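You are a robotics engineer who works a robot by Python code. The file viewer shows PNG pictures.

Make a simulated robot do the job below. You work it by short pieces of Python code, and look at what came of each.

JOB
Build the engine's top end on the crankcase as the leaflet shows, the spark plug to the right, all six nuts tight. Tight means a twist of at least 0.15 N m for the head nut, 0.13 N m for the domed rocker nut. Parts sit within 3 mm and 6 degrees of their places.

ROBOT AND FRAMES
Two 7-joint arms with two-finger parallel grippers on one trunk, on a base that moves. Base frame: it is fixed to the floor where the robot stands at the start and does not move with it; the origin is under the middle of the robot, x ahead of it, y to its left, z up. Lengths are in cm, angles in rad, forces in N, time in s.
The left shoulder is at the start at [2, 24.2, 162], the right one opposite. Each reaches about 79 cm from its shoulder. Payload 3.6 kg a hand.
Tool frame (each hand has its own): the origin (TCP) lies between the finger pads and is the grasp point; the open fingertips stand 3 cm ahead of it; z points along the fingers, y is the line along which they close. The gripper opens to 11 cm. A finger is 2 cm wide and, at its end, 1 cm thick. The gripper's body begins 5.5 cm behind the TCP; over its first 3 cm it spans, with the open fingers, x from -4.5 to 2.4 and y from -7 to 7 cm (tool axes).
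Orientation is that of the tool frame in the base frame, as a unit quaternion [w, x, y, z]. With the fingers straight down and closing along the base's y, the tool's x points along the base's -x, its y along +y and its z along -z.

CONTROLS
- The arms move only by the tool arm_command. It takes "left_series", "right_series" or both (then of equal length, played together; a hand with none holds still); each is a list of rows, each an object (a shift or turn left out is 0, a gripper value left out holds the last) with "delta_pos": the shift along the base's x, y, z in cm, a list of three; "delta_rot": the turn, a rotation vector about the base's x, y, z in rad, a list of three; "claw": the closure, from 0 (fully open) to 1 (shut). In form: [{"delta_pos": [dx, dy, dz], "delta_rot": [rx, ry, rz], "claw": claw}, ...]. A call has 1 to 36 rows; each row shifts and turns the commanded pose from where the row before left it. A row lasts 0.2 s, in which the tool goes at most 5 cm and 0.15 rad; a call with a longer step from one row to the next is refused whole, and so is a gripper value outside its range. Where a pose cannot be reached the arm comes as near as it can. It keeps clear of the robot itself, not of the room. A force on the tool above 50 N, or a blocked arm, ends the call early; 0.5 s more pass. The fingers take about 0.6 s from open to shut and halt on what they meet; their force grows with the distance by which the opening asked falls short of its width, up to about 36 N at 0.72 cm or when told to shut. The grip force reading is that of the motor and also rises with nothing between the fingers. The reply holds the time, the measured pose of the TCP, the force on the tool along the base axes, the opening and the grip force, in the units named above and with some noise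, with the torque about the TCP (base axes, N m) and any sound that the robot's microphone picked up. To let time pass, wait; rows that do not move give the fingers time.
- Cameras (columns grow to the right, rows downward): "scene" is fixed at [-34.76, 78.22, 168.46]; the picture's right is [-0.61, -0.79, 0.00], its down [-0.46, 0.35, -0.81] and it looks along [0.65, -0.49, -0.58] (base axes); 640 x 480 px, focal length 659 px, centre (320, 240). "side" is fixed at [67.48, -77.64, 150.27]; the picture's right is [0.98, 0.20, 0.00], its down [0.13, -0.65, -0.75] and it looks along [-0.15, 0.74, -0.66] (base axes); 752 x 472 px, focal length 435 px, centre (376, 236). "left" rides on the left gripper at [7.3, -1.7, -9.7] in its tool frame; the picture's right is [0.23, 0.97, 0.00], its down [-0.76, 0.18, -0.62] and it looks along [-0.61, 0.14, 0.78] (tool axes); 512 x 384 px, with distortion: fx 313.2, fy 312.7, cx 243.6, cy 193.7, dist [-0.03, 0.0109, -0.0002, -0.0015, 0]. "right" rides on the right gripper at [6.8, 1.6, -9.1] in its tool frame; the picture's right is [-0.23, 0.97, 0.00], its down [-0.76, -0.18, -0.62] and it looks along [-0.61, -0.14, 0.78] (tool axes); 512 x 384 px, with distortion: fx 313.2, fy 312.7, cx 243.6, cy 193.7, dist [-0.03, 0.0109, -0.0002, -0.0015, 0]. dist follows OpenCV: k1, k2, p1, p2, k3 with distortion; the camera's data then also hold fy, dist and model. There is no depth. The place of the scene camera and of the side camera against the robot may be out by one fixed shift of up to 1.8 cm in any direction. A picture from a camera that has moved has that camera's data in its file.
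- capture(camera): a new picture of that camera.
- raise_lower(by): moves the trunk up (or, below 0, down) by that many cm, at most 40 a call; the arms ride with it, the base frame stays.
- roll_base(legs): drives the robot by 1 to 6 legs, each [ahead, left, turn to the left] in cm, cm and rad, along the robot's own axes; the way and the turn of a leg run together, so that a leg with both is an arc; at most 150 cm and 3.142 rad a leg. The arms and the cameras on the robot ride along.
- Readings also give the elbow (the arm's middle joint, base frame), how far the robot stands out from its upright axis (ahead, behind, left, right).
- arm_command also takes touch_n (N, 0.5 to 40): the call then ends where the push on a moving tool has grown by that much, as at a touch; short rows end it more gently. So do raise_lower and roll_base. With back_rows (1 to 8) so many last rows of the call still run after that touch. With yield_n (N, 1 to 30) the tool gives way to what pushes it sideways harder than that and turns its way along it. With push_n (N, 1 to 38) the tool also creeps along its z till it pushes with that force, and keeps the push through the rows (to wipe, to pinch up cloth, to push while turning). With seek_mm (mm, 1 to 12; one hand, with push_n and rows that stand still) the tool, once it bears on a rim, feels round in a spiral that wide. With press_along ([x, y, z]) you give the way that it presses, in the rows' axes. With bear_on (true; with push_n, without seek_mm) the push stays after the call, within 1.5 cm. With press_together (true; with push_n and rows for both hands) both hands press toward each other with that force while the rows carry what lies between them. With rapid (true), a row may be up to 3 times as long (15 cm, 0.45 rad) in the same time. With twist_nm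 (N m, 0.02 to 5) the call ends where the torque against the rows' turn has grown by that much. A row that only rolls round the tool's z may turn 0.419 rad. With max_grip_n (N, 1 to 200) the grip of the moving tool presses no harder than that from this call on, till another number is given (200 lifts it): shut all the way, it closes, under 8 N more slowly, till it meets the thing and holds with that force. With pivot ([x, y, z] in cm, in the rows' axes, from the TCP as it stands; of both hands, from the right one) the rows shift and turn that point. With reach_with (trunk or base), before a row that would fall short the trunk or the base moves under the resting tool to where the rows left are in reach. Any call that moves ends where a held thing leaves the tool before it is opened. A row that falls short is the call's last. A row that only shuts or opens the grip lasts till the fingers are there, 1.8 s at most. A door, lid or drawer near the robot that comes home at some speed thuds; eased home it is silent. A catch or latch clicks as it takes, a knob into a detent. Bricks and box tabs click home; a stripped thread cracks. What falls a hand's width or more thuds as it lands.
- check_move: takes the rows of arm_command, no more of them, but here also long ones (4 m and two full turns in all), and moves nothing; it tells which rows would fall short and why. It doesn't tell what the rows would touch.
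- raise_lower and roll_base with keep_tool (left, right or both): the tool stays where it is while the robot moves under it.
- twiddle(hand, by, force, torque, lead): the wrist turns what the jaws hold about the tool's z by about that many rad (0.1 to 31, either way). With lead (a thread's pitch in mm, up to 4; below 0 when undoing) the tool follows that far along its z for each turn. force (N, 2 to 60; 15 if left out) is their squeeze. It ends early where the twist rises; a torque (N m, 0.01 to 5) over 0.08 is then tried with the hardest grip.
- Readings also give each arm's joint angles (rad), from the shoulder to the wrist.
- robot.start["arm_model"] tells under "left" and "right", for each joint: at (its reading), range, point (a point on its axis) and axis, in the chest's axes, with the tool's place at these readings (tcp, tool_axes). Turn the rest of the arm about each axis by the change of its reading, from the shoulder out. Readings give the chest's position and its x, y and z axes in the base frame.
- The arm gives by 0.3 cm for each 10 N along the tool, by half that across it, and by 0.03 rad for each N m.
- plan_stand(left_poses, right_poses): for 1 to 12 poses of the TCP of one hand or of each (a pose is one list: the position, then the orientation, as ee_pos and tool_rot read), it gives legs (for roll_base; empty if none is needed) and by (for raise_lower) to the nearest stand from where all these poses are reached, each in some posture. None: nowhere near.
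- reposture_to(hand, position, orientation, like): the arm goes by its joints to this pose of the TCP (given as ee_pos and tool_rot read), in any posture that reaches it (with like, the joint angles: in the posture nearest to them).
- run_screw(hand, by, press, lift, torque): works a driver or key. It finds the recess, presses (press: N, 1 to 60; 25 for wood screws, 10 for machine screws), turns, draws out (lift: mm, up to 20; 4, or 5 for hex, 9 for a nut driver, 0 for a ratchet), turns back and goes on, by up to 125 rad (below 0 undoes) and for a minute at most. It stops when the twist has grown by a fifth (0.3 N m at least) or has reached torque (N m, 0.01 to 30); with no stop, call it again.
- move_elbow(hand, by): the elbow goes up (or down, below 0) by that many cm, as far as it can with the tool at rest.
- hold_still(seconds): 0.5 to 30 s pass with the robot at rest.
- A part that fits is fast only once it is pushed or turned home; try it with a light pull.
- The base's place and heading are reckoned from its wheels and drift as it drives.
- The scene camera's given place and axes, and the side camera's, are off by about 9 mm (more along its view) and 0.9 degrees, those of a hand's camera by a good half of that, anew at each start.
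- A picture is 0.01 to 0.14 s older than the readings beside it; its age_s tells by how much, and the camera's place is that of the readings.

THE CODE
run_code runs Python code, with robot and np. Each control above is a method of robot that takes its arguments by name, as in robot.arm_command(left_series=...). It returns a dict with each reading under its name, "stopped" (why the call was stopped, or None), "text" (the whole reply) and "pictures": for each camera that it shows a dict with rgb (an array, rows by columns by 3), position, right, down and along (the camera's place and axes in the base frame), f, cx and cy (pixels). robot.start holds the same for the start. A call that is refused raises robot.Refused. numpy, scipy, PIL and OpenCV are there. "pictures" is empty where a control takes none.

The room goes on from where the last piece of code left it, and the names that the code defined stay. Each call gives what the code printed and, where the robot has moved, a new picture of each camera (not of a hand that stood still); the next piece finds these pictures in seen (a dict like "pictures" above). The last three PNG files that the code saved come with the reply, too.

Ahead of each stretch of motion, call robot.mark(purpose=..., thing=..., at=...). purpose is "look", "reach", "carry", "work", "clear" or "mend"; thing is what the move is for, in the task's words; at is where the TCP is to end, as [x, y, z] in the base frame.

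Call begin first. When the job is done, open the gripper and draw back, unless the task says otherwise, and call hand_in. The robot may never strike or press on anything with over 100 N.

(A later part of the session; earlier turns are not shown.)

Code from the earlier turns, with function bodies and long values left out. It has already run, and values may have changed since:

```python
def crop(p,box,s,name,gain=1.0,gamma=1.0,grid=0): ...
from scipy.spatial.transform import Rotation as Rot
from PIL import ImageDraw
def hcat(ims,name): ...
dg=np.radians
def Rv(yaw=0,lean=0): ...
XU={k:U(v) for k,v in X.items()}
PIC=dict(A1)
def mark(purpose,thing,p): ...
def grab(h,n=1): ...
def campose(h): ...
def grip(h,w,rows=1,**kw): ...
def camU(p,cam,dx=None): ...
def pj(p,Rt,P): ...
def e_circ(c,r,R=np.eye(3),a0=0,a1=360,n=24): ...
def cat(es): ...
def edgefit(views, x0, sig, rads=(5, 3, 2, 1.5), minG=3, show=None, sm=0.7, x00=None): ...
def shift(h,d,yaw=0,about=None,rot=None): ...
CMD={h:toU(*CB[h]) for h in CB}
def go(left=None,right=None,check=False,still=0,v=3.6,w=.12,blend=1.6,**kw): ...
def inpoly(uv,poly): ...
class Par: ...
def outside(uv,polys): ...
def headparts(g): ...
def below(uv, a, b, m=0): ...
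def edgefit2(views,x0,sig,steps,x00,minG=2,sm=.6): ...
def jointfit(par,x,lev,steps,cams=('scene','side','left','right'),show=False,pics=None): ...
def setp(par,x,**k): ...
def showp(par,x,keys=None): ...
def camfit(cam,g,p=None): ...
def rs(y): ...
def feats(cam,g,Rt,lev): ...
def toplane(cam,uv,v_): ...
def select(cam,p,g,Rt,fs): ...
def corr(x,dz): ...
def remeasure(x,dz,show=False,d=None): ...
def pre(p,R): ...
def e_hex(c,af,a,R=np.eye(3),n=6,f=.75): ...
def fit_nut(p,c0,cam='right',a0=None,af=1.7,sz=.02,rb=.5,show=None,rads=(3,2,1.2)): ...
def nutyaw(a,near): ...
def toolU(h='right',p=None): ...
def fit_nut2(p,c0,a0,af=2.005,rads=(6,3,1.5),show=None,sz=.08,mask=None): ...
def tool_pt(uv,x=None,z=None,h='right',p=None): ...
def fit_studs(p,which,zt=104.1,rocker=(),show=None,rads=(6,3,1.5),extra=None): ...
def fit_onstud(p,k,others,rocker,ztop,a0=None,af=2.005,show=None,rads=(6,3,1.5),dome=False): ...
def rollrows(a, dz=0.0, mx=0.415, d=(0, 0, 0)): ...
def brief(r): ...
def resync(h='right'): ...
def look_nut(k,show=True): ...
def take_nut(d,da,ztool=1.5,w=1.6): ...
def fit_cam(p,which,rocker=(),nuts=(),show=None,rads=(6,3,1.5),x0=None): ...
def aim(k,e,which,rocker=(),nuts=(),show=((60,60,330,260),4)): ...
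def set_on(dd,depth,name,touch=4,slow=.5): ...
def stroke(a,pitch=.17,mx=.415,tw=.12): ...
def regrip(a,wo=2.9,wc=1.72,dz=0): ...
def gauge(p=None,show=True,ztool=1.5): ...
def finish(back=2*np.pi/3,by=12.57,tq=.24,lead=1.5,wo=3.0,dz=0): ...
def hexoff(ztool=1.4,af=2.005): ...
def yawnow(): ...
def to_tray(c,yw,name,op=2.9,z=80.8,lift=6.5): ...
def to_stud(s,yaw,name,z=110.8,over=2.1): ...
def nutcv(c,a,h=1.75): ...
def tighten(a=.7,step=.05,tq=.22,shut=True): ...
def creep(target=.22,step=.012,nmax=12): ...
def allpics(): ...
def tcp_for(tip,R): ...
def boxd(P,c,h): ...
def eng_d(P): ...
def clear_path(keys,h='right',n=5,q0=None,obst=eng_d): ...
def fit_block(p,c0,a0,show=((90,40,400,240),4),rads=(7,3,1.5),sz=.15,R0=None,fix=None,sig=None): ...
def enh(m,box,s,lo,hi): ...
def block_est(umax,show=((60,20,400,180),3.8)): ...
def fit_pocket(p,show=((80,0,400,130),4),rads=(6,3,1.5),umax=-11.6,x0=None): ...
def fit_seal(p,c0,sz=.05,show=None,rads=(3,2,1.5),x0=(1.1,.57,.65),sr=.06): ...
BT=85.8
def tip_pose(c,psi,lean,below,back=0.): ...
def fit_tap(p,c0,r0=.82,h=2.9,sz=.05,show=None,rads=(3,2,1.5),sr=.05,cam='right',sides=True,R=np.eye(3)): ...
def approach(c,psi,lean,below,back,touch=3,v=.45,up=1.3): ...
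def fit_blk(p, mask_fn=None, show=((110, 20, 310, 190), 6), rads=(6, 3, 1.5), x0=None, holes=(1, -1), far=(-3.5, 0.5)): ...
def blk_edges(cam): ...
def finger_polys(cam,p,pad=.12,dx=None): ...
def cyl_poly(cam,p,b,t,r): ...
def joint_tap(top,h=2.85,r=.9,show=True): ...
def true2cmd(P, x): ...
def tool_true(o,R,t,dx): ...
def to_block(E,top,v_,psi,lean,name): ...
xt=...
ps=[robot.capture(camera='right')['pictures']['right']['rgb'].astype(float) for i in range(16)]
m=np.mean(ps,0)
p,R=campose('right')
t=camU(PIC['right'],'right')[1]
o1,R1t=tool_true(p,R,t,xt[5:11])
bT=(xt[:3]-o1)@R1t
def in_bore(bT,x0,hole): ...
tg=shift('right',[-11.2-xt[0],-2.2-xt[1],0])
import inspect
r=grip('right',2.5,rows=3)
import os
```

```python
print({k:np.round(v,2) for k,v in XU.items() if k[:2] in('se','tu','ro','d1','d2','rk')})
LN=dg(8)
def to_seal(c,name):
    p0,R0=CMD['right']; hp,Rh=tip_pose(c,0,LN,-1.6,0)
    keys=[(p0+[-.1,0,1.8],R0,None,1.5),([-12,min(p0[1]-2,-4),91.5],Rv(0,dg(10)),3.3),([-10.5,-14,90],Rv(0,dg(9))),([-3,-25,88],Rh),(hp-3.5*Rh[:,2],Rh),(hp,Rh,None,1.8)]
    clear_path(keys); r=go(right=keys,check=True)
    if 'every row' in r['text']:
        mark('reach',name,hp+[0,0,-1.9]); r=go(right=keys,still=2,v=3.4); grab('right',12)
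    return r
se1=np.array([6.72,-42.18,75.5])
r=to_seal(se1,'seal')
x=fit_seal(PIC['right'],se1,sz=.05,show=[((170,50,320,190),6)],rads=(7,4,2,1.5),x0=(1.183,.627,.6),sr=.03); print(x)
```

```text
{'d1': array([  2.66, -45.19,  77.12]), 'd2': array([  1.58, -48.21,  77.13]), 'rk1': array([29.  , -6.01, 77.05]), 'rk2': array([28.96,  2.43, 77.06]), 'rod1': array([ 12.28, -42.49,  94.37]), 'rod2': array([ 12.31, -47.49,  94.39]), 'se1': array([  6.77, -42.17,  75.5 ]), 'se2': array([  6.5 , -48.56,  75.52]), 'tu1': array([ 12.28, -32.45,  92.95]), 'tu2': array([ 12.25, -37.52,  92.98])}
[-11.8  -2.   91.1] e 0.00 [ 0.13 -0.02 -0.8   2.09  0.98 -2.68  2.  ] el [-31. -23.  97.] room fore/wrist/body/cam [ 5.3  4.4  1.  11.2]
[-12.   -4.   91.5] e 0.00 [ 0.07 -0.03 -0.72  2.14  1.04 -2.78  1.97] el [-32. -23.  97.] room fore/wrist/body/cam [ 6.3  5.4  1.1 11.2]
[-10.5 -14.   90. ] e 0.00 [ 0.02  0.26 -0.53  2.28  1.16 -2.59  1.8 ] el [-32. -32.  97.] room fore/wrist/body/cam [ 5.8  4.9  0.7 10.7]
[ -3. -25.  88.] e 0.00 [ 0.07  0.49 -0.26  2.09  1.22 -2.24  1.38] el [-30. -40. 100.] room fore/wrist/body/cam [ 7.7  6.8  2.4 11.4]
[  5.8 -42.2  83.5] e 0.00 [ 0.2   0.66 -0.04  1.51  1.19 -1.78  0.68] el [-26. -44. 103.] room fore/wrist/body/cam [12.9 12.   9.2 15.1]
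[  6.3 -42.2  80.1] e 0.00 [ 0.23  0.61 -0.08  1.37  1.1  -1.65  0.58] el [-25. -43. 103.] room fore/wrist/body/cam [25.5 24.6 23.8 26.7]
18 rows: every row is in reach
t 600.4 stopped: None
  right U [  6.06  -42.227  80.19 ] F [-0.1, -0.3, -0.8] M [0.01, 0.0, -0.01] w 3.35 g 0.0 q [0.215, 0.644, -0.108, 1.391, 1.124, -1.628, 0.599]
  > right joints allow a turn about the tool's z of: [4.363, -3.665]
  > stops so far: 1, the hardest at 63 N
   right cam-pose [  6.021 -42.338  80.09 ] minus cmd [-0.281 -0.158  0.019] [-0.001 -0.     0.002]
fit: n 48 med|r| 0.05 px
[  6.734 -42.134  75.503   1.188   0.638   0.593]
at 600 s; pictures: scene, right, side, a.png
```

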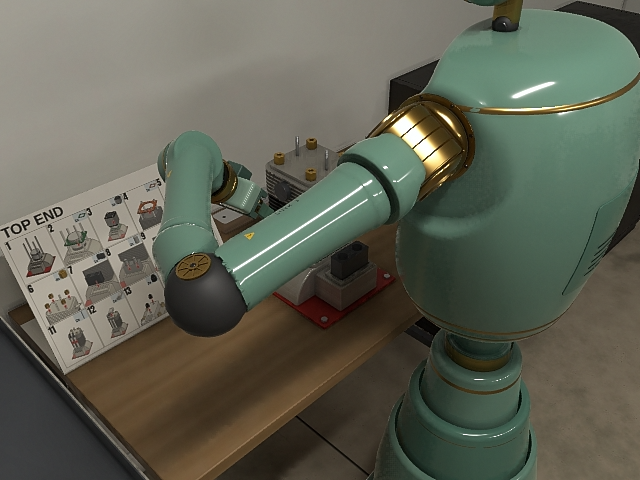

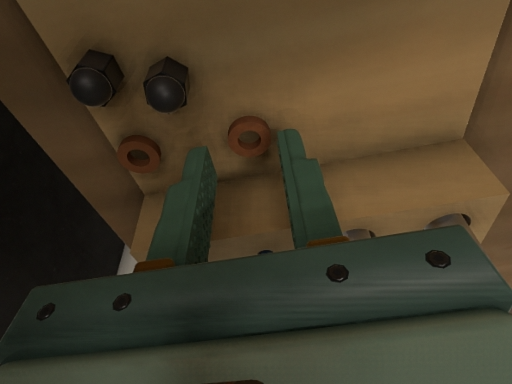

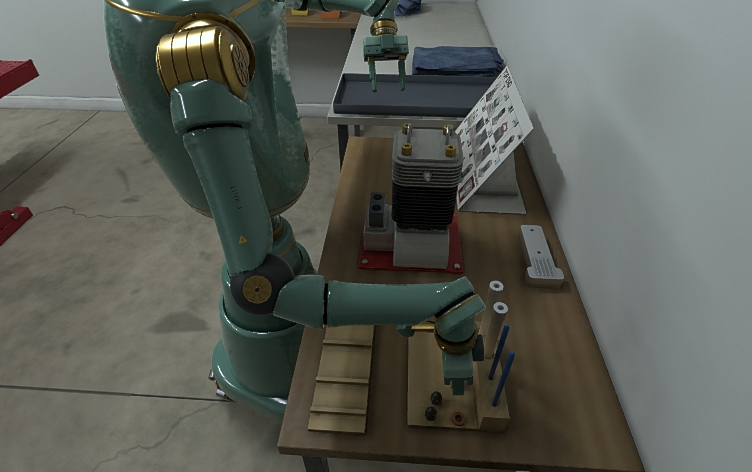

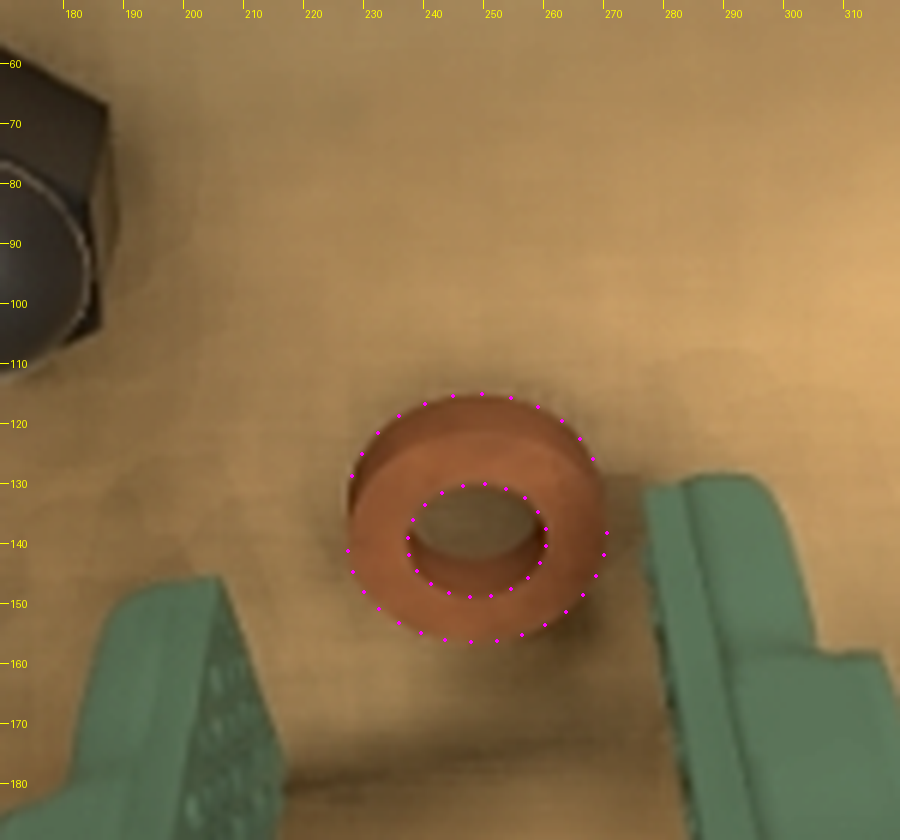

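```python
sx=x.copy()
def touch_tray(c):
    p,R=campose('right'); g,Rg=tip_pose(c,0,LN,.3,0); tg=shift('right',g-p); print('move',g-p)
    return go(right=[(tg[0]+[-.1,0,.9],tg[1],None,.6),(tg[0]+[0,0,.1],tg[1],None,.4),(tg[0]-[0,0,.5],tg[1],None,.08)],blend=.5,touch_n=2.5)
r=touch_tray(sx[:3]); brief(r); grab('right',12)
p,R=campose('right'); print('tcp',p,'corner z',(p+R@[1,0,3])[2],'cmd',CMD['right'][0])
x=fit_seal(PIC['right'],sx[:3],sz=.05,show=[((170,70,320,210),6)],rads=(4,2,1.5),x0=(1.183,.63,.6),sr=.03); print(x,(x[:3]-p)@R)
```

```text
move [ 0.295  0.204 -1.916]
t 602.8 stopped: stopped in row 9 (right hand): the force on the tool changed by as much as was asked; the commanded pose now lies on the row's line, as far along as the tool got
  right U [  6.422 -41.852  78.03 ] F [-0.4, 0.3, 0.9] M [-0.01, 0.04, 0.01] w 3.32 g 0.1 q [0.246, 0.613, -0.134, 1.304, 1.077, -1.557, 0.545]
  > right joints allow a turn about the tool's z of: [4.189, -3.665]
  > stops so far: 1, the hardest at 63 N
  > stopped in row 9 (right hand): the force on the tool changed by as much as was asked; the commanded pose now lies on the row's line, as far along as the tool got
   right cam-pose [  6.53  -41.982  78.067] minus cmd [-0.067 -0.006  0.412] [-0.002  0.001  0.005]
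  cmd reset to [  6.597 -41.976  78.048]
t 602.8 stop stopped in row 9 (right hand): the force on the tool changed by as much as was asked; the commanded pose now lies on the row's line, as far along as the tool got U [  6.42 -41.85  78.03] F [-0.4, 0.3, 0.9] M [-0.01, 0.04, 0.01] w 3.32 g 0.1 q [0.246, 0.613, -0.134, 1.304, 1.077, -1.557, 0.545] []
tcp [  6.53  -41.982  78.067] corner z 74.95754923301102 cmd [  6.597 -41.976  78.048]
fit: n 48 med|r| 0.06 px
[  6.734 -42.059  75.503   1.182   0.637   0.605] [ 0.151 -0.072  2.567]
at 603 s; pictures: scene, right, side, a.png
```

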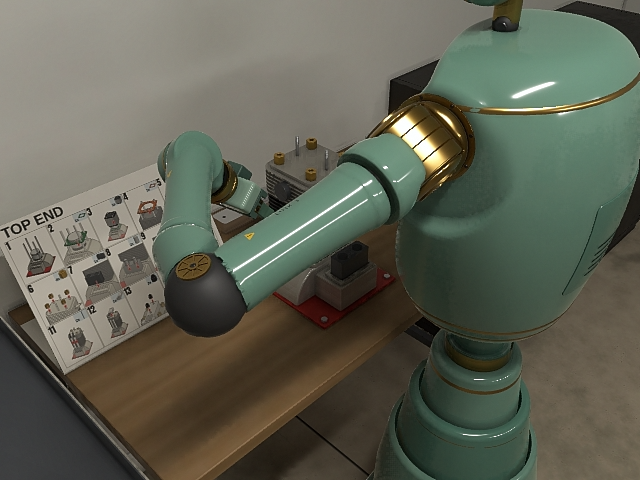

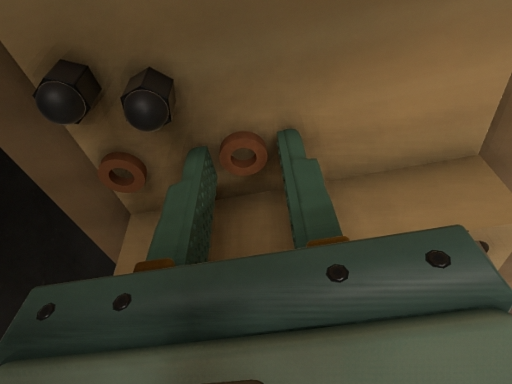

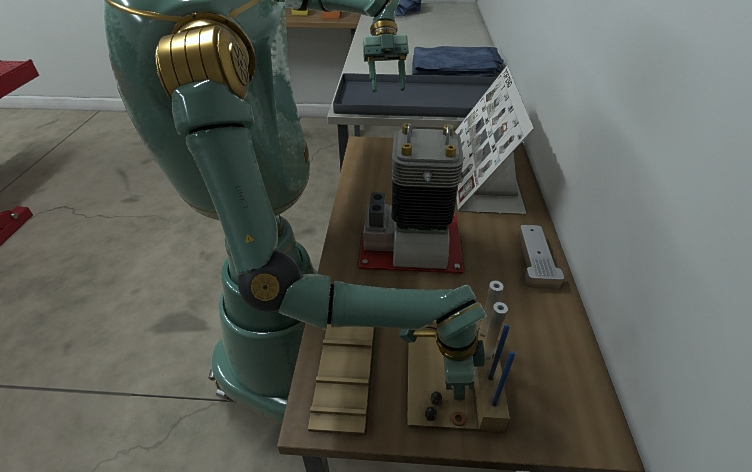

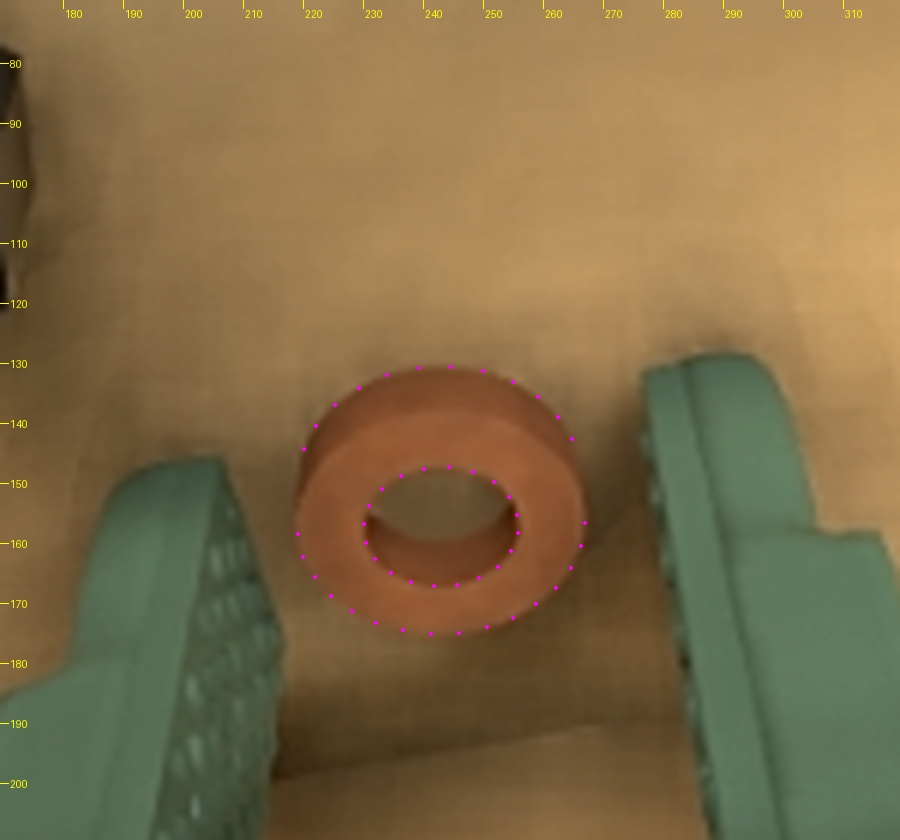

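```python
def seal_in_hand(e0,show=True,rads=(3,2,1.5),free=True):
    p,R=campose('right'); Rt=camU(PIC['right'],'right'); eye=Rt[1]; c0=p+R@e0
    fp=finger_polys('right',PIC['right'],0.03)
    def ed(x):
        Q=Rot.from_rotvec([x[3],x[4],0]).as_matrix(); e=(eye-x[:3])@Q; a=np.degrees(np.arctan2(e[1],e[0])); b=x[:3]-Q[:,2]*.6
        return cat([e_circ(x[:3],1.183,Q,a0=a+125,a1=a+235,n=14),e_circ(x[:3],.635,Q,n=24),e_circ(b,1.183,Q,a0=a-58,a1=a+58,n=16),e_circ(x[:3],1.183,Q,a0=a-45,a1=a+45,n=12),e_circ(b,.635,Q,a0=a+135,a1=a+225,n=8)])
    x,sd=edgefit([(PIC['right'],lambda x:(Rt,)+ed(x))],np.r_[c0,0,0],[.3,.3,.1,.05,.05],rads=rads,minG=1,show=[((190,100,300,200),8)] if show else None)
    Q=Rot.from_rotvec([x[3],x[4],0]).as_matrix(); e=(x[:3]-p)@R
    print('top centre in tool',e,'tilt (world)',x[3:],'sd',sd,'bottom below corner %.2f'%((p+R@[1,0,3])[2]-(x[2]-.6))); return e,R.T@Q[:,2]
go(right=[shift('right',[0,-.05,.16])+(None,.4)])
r=grip('right',2.0,rows=2); brief(r); grab('right',16)
eS,nS=seal_in_hand(np.array([.13,0,2.72]))
```

```text
t 603.5 stopped: None
  right U [  6.313 -41.918  78.29 ] F [0.0, -0.8, 0.6] M [-0.03, 0.02, -0.03] w 3.35 g 0.0 q [0.243, 0.616, -0.131, 1.314, 1.08, -1.564, 0.552]
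  > right joints allow a turn about the tool's z of: [4.189, -3.665]
  > stops so far: 1, the hardest at 63 N
   right cam-pose [  6.485 -41.991  78.243] minus cmd [-0.112  0.034  0.034] [-0.002  0.001  0.005]
t 604.7 stopped: None
  right U [  6.365 -41.904  78.31 ] F [0.3, 0.0, 0.4] M [-0.02, 0.01, -0.01] w 2.22 g 10.8 q [0.244, 0.616, -0.131, 1.312, 1.08, -1.566, 0.552]
  > right joints allow a turn about the tool's z of: [4.189, -3.665]
  > stops so far: 1, the hardest at 63 N
   right cam-pose [  6.522 -41.975  78.257] minus cmd [-0.076  0.051  0.049] [-0.002  0.001  0.005]
t 604.7 stop None U [  6.36 -41.9   78.31] F [0.3, 0.0, 0.4] M [-0.02, 0.01, -0.01] w 2.22 g 10.8 q [0.244, 0.616, -0.131, 1.312, 1.08, -1.566, 0.552] []
fit: n 72 med|r| 0.09 px
top centre in tool [ 0.148 -0.001  2.653] tilt (world) [-0.024 -0.009] sd [0.037 0.008 0.049 0.011 0.008] bottom below corner 0.14
at 605 s; pictures: scene, right, side, a.png
```

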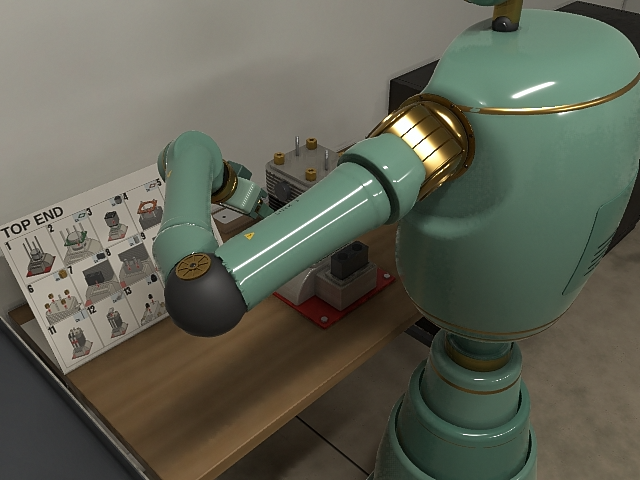

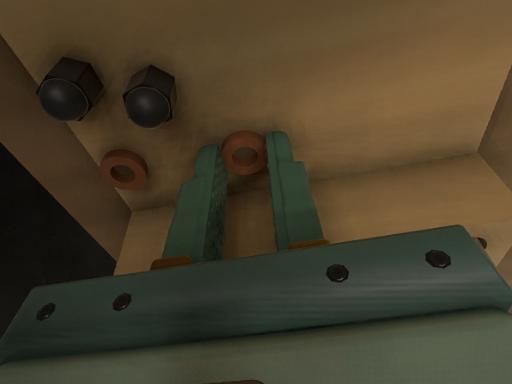

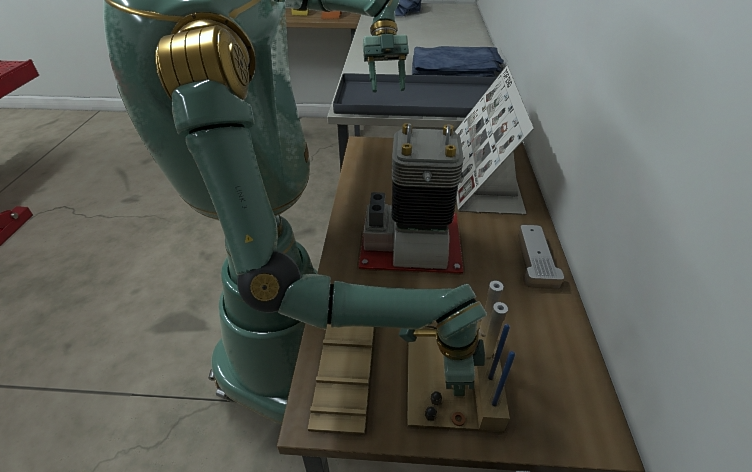

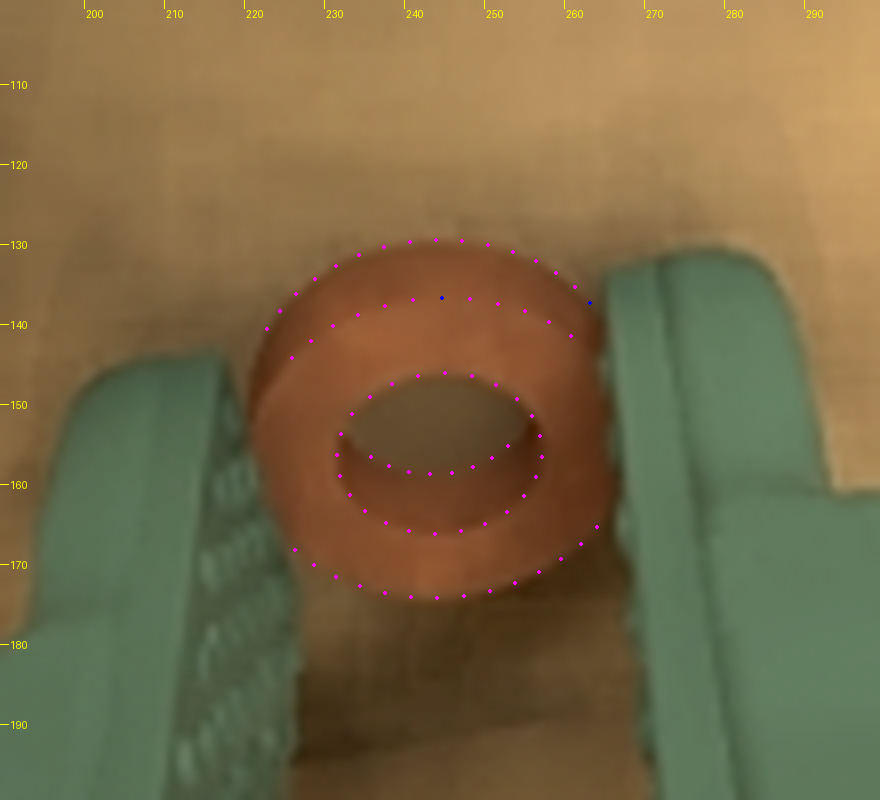

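```python
eS=np.array([.13,0,2.69])
def seal_to_block(E,v_):
    p0,R0=CMD['right']; Rp=Rv(0,LN); hp=np.array([-11.3,v_,BT+.6+.8])-Rp@E
    keys=[(p0+[0,0,.8],R0,None,.8),(p0+[-.8,0,4.8],R0,None,2.2),([-3,-28,87],Rp),([-11.3,-15,hp[2]],Rp),([hp[0]-.5,v_-5,hp[2]+.6],Rp),(hp,Rp,None,2)]
    clear_path(keys); r=go(right=keys,check=True)
    if 'every row' in r['text']:
        mark('carry','seal',hp+[0,0,-1]); r=go(right=keys,still=2,v=3.3); grab('right',16); grab('left',16)
    return r
r=seal_to_block(eS,2.2); brief(r)
e2,n2=seal_in_hand(eS)
hcat([crop(PIC['right'],(110,20,380,220),3.4,None,gain=1.6),crop(PIC['left'],(140,0,240,90),7,None,gain=1.6)],'b.png')
```

```text
[  6.6 -42.   79. ] e 0.00 [ 0.24  0.62 -0.12  1.34  1.09 -1.59  0.57] el [-25. -43. 103.] room fore/wrist/body/cam [25.3 24.5 25.  27.7]
[  5.8 -42.   83. ] e 0.00 [ 0.19  0.68 -0.08  1.5   1.2  -1.73  0.69] el [-26. -45. 104.] room fore/wrist/body/cam [25.3 24.4 23.6 26.5]
[ -3. -28.  87.] e 0.00 [ 0.02  0.59 -0.23  2.07  1.21 -2.1   1.29] el [-30. -43. 101.] room fore/wrist/body/cam [12.8 11.9  8.9 15.8]
[-11.3 -15.   89.9] e 0.00 [-0.01  0.29 -0.52  2.31  1.19 -2.6   1.82] el [-33. -34.  97.] room fore/wrist/body/cam [ 8.1  7.2  3.1 12.5]
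[-12.   -2.8  90.5] e 0.00 [ 0.09 -0.04 -0.74  2.08  1.05 -2.75  1.99] el [-32. -23.  97.] room fore/wrist/body/cam [ 5.   4.1  0.7 10.7]
[-11.5   2.2  89.9] e 0.00 [ 0.2  -0.11 -0.83  1.91  0.99 -2.64  2.02] el [-29. -20.  97.] room fore/wrist/body/cam [ 4.4  3.5  0.4 10.5]
20 rows: every row is in reach
t 609.4 stopped: None
  right U [-11.727   2.3    90.01 ] F [-0.1, -0.3, -0.3] M [-0.04, -0.04, -0.02] w 2.22 g 10.4 q [0.225, -0.082, -0.866, 1.918, 1.047, -2.658, 2.087]
  > right joints allow a turn about the tool's z of: [0.0, -5.411]
  > stops so far: 1, the hardest at 63 N
   right cam-pose [-11.611   2.243  90.037] minus cmd [-0.065  0.043  0.155] [ 0.    -0.007 -0.001]
t 609.4 stop None U [-11.73   2.3   90.01] F [-0.1, -0.3, -0.3] M [-0.04, -0.04, -0.02] w 2.22 g 10.4 q [0.225, -0.082, -0.866, 1.918, 1.047, -2.658, 2.087] []
fit: n 67 med|r| 0.13 px
top centre in tool [ 0.155 -0.003  2.656] tilt (world) [-0.03  -0.007] sd [0.042 0.01  0.054 0.012 0.008] bottom below corner 0.14
at 609 s; pictures: scene, right, side, a.png, b.png
```

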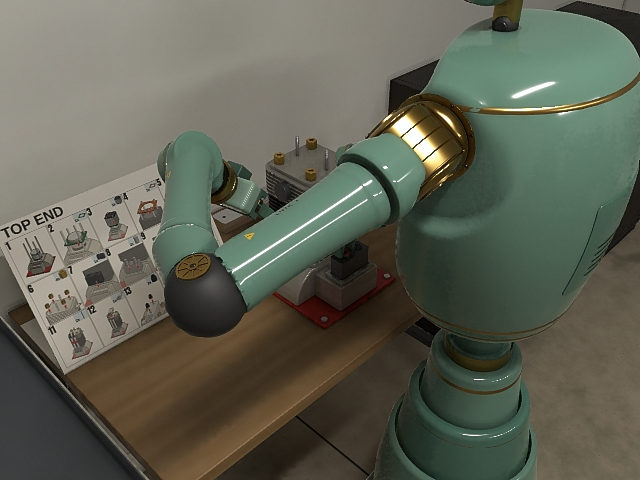

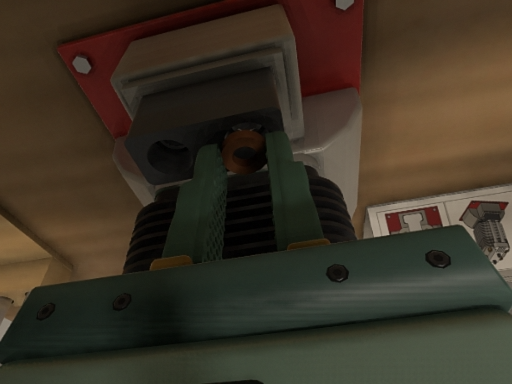

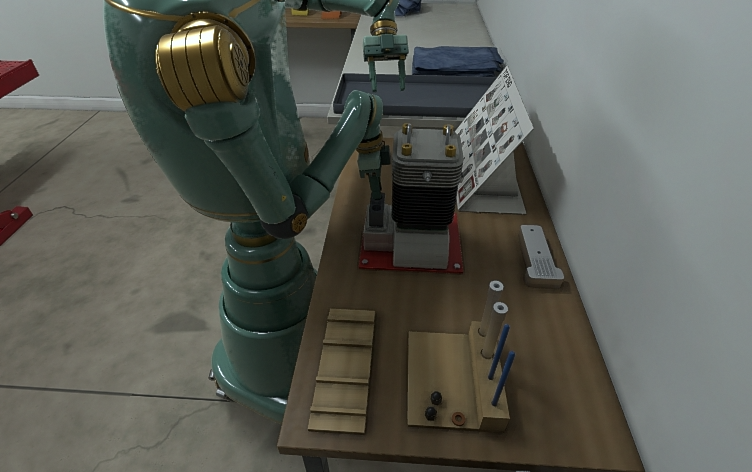

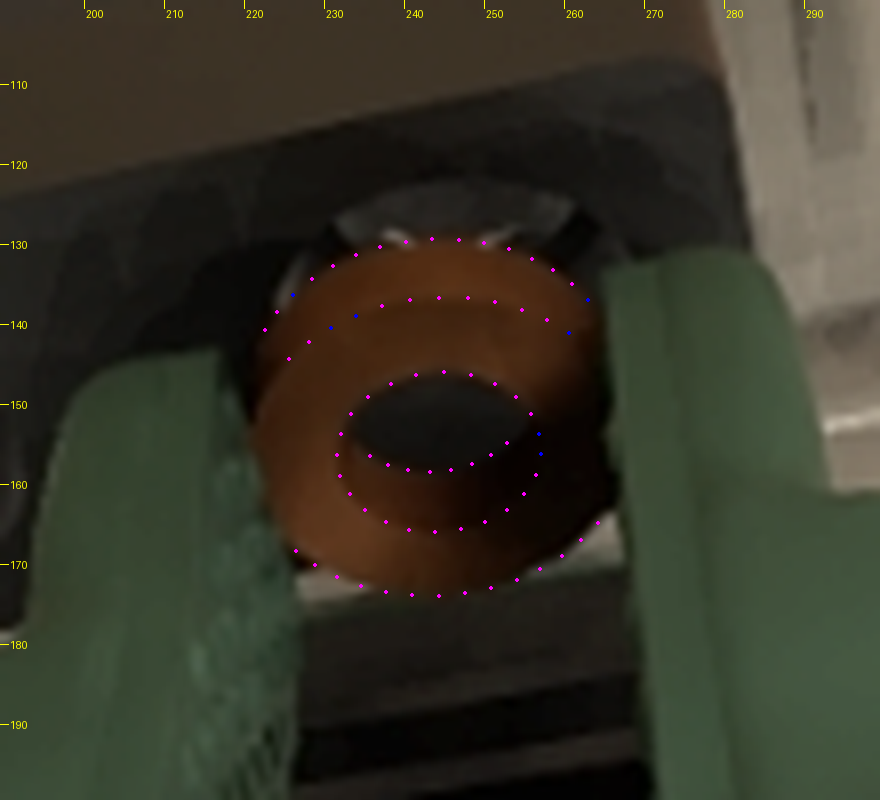

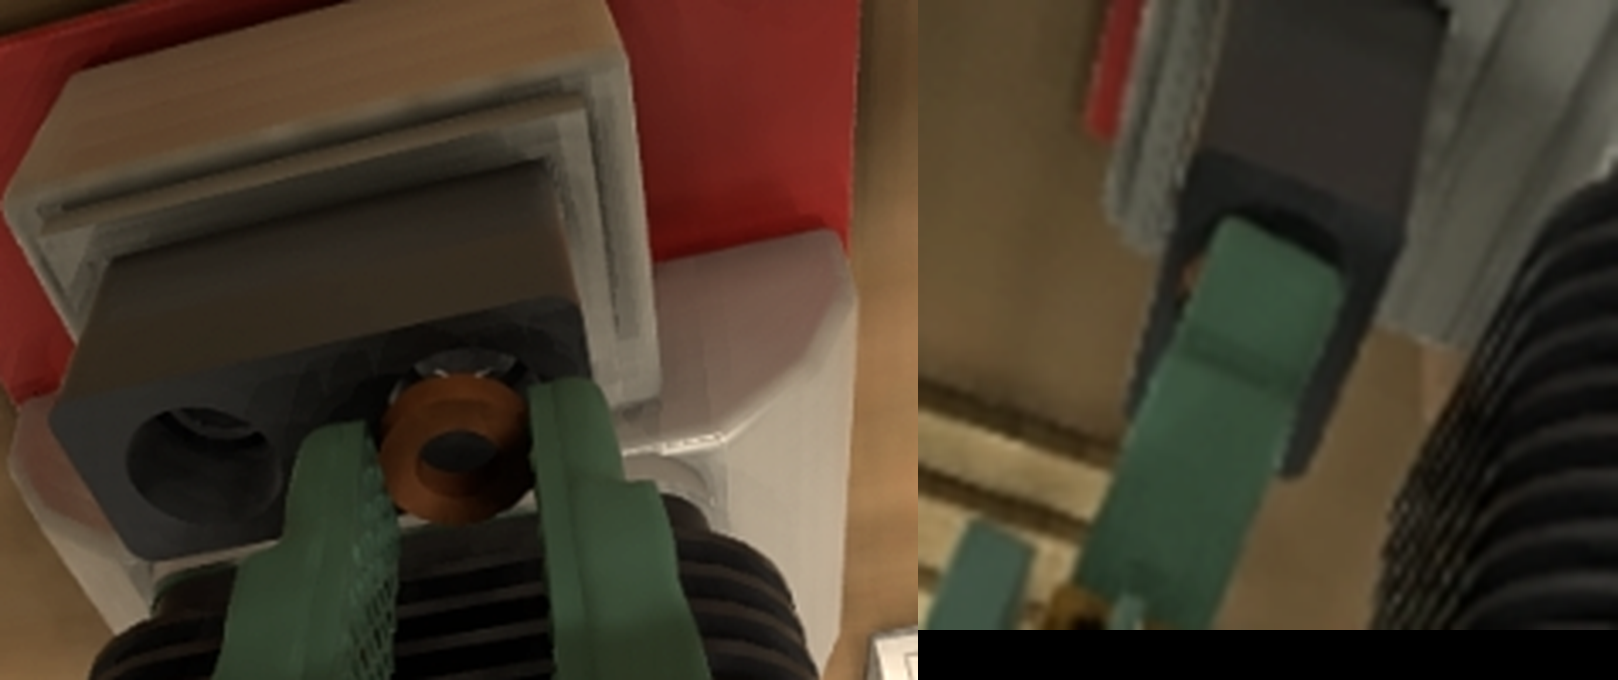

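```python
def seal_vs_bore(e,n,x0):
    b,x=in_bore(e-n*.6,x0,None); return b,x
eS=np.array([.14,0,2.675]); nS=Rv(0,LN).T@[0,0,1]
b,xc=seal_vs_bore(eS,nS,[0.03,-0.08,-0.28,0,-0.008,-0.007])
```

```text
fit: n 73 med|r| 0.14 px
cam [-0.096 -0.143 -0.318 -0.    -0.008 -0.007] bottom [-11.36    2.026  86.536] lowest finger corner 86.68
at 609 s; pictures: a.png
```

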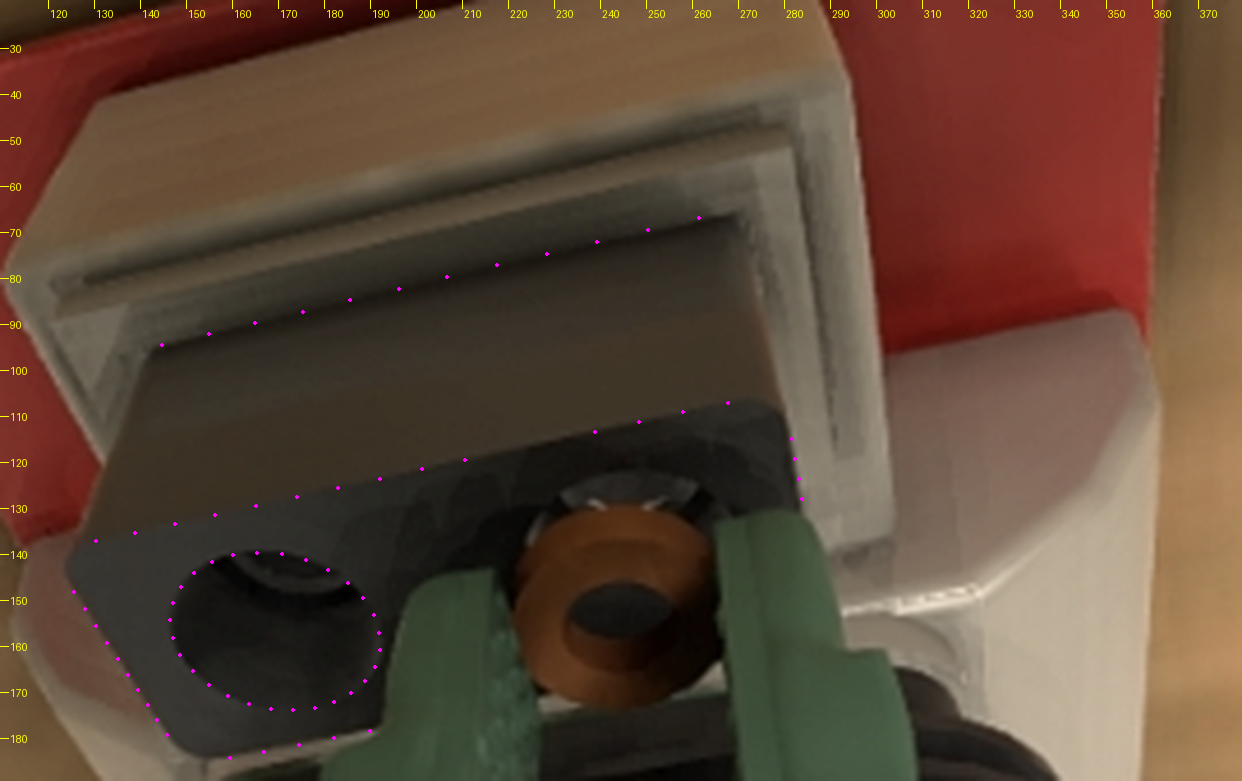

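```python
def seal_step(b,v_,z,touch=2.5,sp=.3):
    d=np.array([-11.2,v_,z])-b; print('move',d)
    return go(right=[shift('right',d)+(None,sp)],touch_n=touch,still=2)
r=seal_step(b,2.2,86.0); brief(r)
b,xc=seal_vs_bore(eS,nS,xc)
```

```text
move [ 0.16   0.174 -0.536]
t 610.8 stopped: None
  right U [-11.548   2.357  89.4  ] F [-0.2, 0.0, 0.5] M [0.02, 0.01, 0.01] w 2.22 g 10.6 q [0.244, -0.061, -0.885, 1.897, 1.031, -2.601, 2.07]
  > right joints allow a turn about the tool's z of: [0.0, -5.411]
  > stops so far: 1, the hardest at 63 N
   right cam-pose [-11.445   2.151  89.362] minus cmd [-0.06  -0.223  0.016] [ 0.002 -0.005  0.001]
t 610.8 stop None U [-11.55   2.36  89.4 ] F [-0.2, 0.0, 0.5] M [0.02, 0.01, 0.01] w 2.22 g 10.6 q [0.244, -0.061, -0.885, 1.897, 1.031, -2.601, 2.07] []
fit: n 64 med|r| 0.15 px
cam [-0.041  0.005 -0.333 -0.    -0.009 -0.007] bottom [-11.138   2.092  85.849] lowest finger corner 86.00
at 611 s; pictures: scene, right, side, a.png
```

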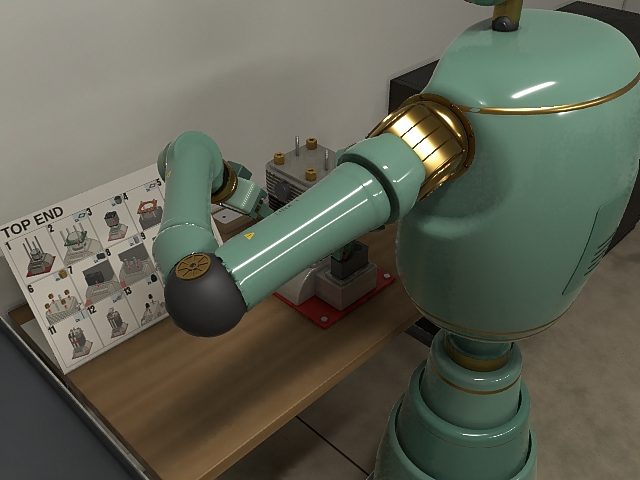

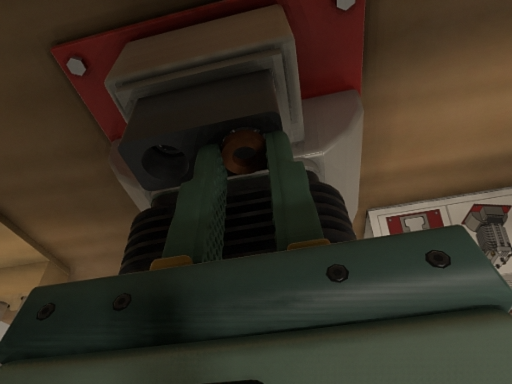

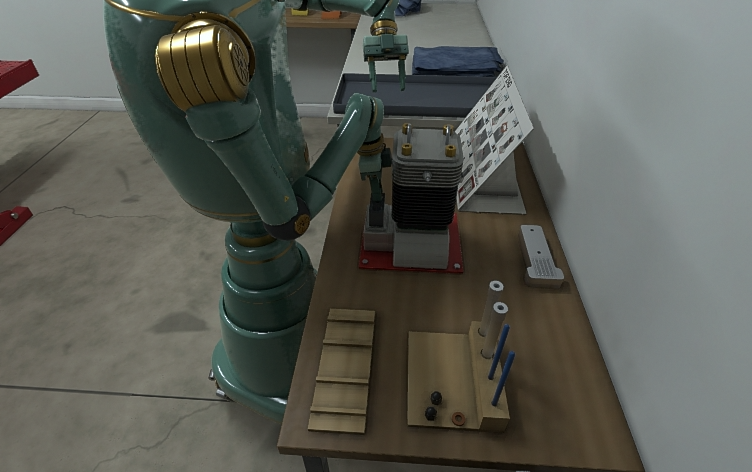

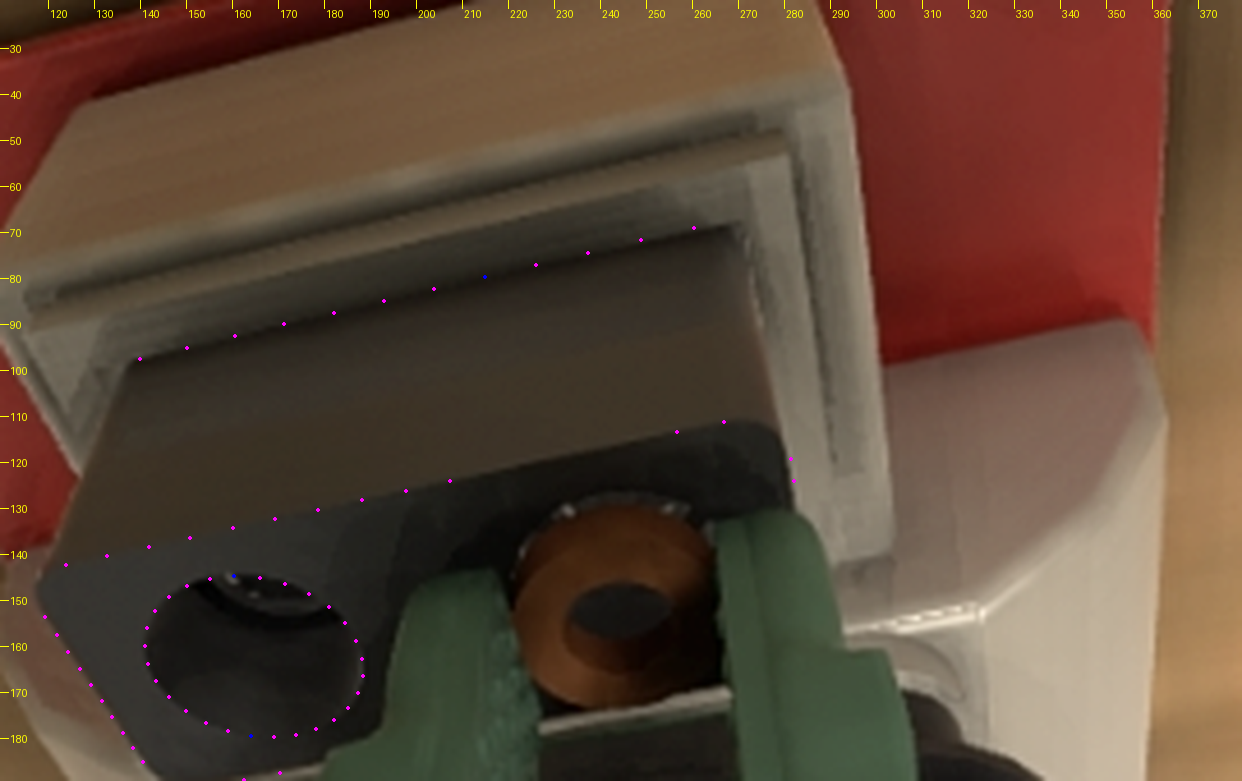

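```python
r=seal_step(b,2.2,b[2]+.02); 
b,xc=seal_vs_bore(eS,nS,xc)
Rt=camU(PIC['right'],'right',xc); im=crop(PIC['right'],(210,110,280,180),12,None,2.6,.8,10); dr=ImageDraw.Draw(im)
for P,col in ((e_circ([-11.2,2.2,BT],1.233,n=40)[0],(255,0,255)),(e_circ(b,1.183,n=40)[0],(0,255,255))):
    for a in (pj(PIC['right'],Rt,P)+.5-[210,110])*12: dr.ellipse([a[0]-1.5,a[1]-1.5,a[0]+1.5,a[1]+1.5],fill=col)
im.save('b.png')
```

```text
move [-0.062  0.108  0.02 ]
t 611.8 stopped: None
  right U [-11.595   2.464  89.43 ] F [0.1, -0.2, 0.7] M [0.0, 0.0, 0.03] w 2.22 g 11.0 q [0.244, -0.066, -0.887, 1.895, 1.03, -2.602, 2.073]
  > right joints allow a turn about the tool's z of: [0.0, -5.411]
  > stops so far: 1, the hardest at 63 N
   right cam-pose [-11.582   2.41   89.463] minus cmd [-0.135 -0.072  0.097] [-0.    -0.007  0.002]
fit: n 65 med|r| 0.16 px
cam [-0.003 -0.039 -0.404  0.    -0.009 -0.01 ] bottom [-11.233   2.274  85.882] lowest finger corner 86.03
at 612 s; pictures: scene, side, a.png, b.png
```

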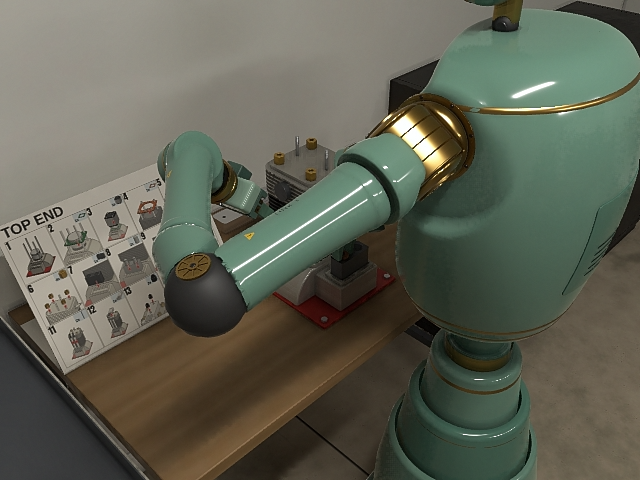

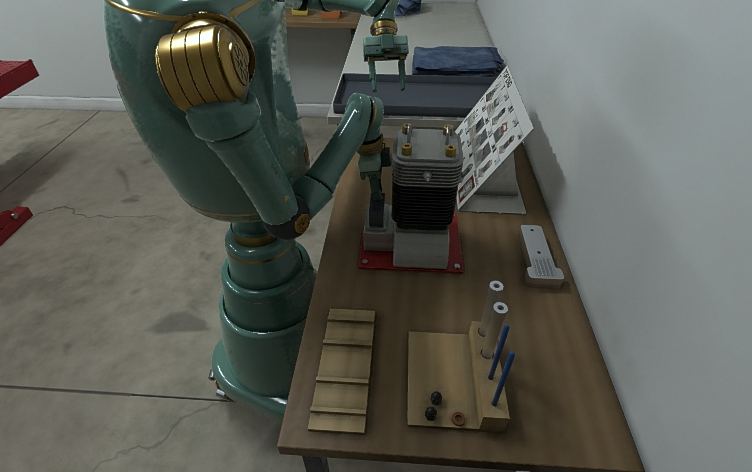

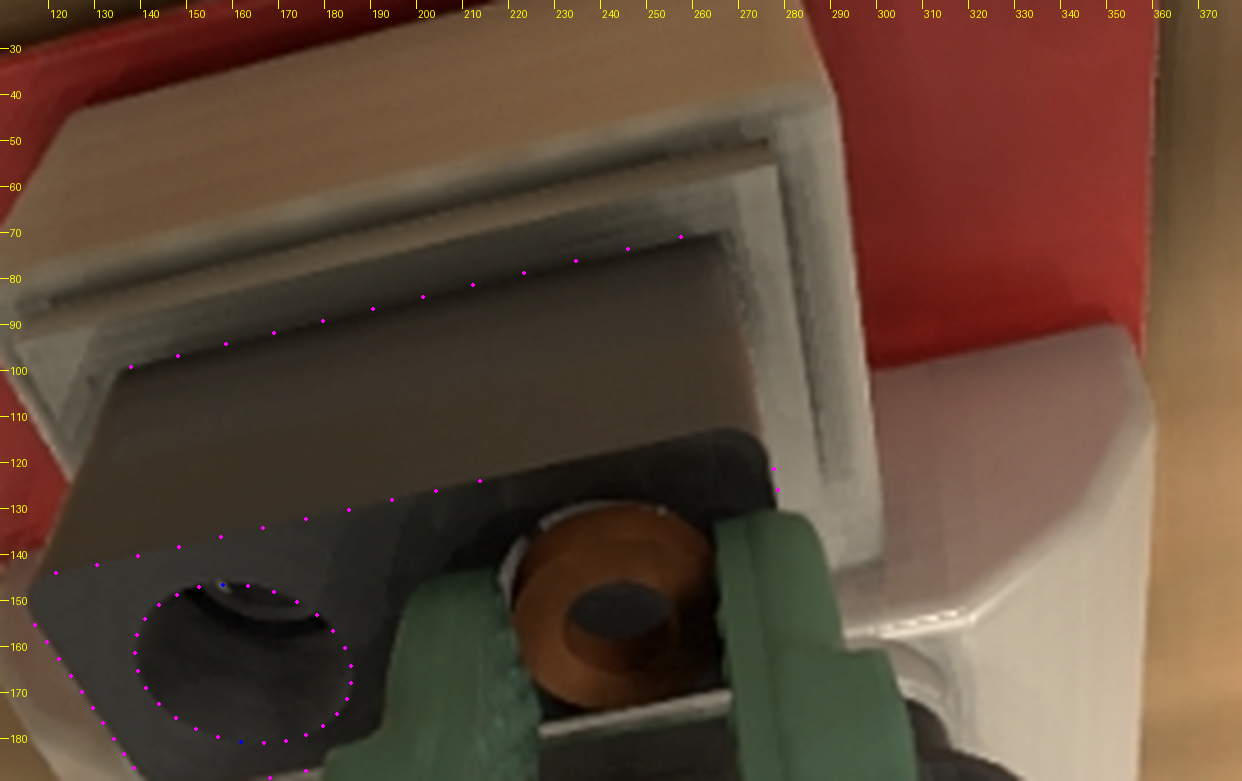

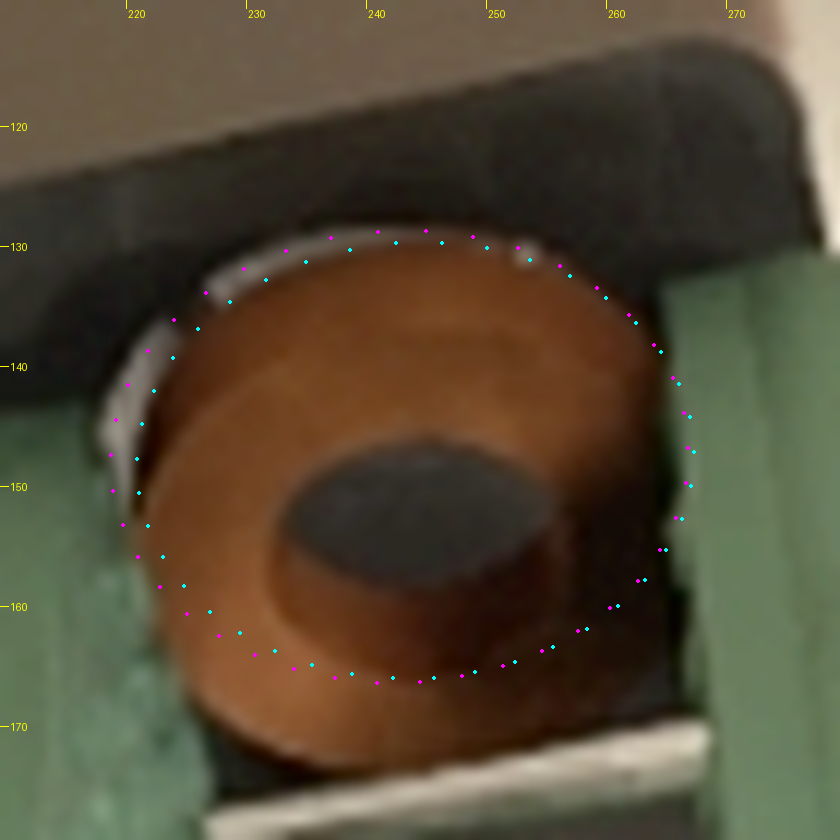

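```python
def show_gap(b,xc,v_):
    Rt=camU(PIC['right'],'right',xc); im=crop(PIC['right'],(210,110,280,180),12,None,2.6,.8,10); dr=ImageDraw.Draw(im)
    for P,col in ((e_circ([-11.2,v_,BT],1.233,n=40)[0],(255,0,255)),(e_circ(b,1.183,n=40)[0],(0,255,255))):
        for a in (pj(PIC['right'],Rt,P)+.5-[210,110])*12: dr.ellipse([a[0]-1.5,a[1]-1.5,a[0]+1.5,a[1]+1.5],fill=col)
    im.save('b.png')
tg=shift('right',[.01,-.07,0])
r=go(right=[(tg[0],tg[1],None,.1),(tg[0]-[0,0,.3],tg[1],None,.06)],blend=.02,touch_n=2.,still=2); brief(r)
b,xc=seal_vs_bore(eS,nS,xc); show_gap(b,xc,2.2)
```

```text
t 613.6 stopped: None
  right U [-11.546   2.377  89.08 ] F [0.1, 0.2, 0.0] M [0.01, 0.0, 0.04] w 2.22 g 10.0 q [0.248, -0.056, -0.89, 1.894, 1.023, -2.583, 2.065]
  > right joints allow a turn about the tool's z of: [0.175, -5.411]
  > stops so far: 1, the hardest at 63 N
   right cam-pose [-11.501   2.332  89.153] minus cmd [-0.064 -0.08   0.087] [-0.    -0.006  0.003]
t 613.6 stop None U [-11.55   2.38  89.08] F [0.1, 0.2, 0.0] M [0.01, 0.0, 0.04] w 2.22 g 10.0 q [0.248, -0.056, -0.89, 1.894, 1.023, -2.583, 2.065] []
fit: n 65 med|r| 0.16 px
cam [-0.01  -0.102 -0.354  0.    -0.009 -0.011] bottom [-11.163   2.12   85.624] lowest finger corner 85.77
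at 614 s; pictures: scene, side, a.png, b.png
```

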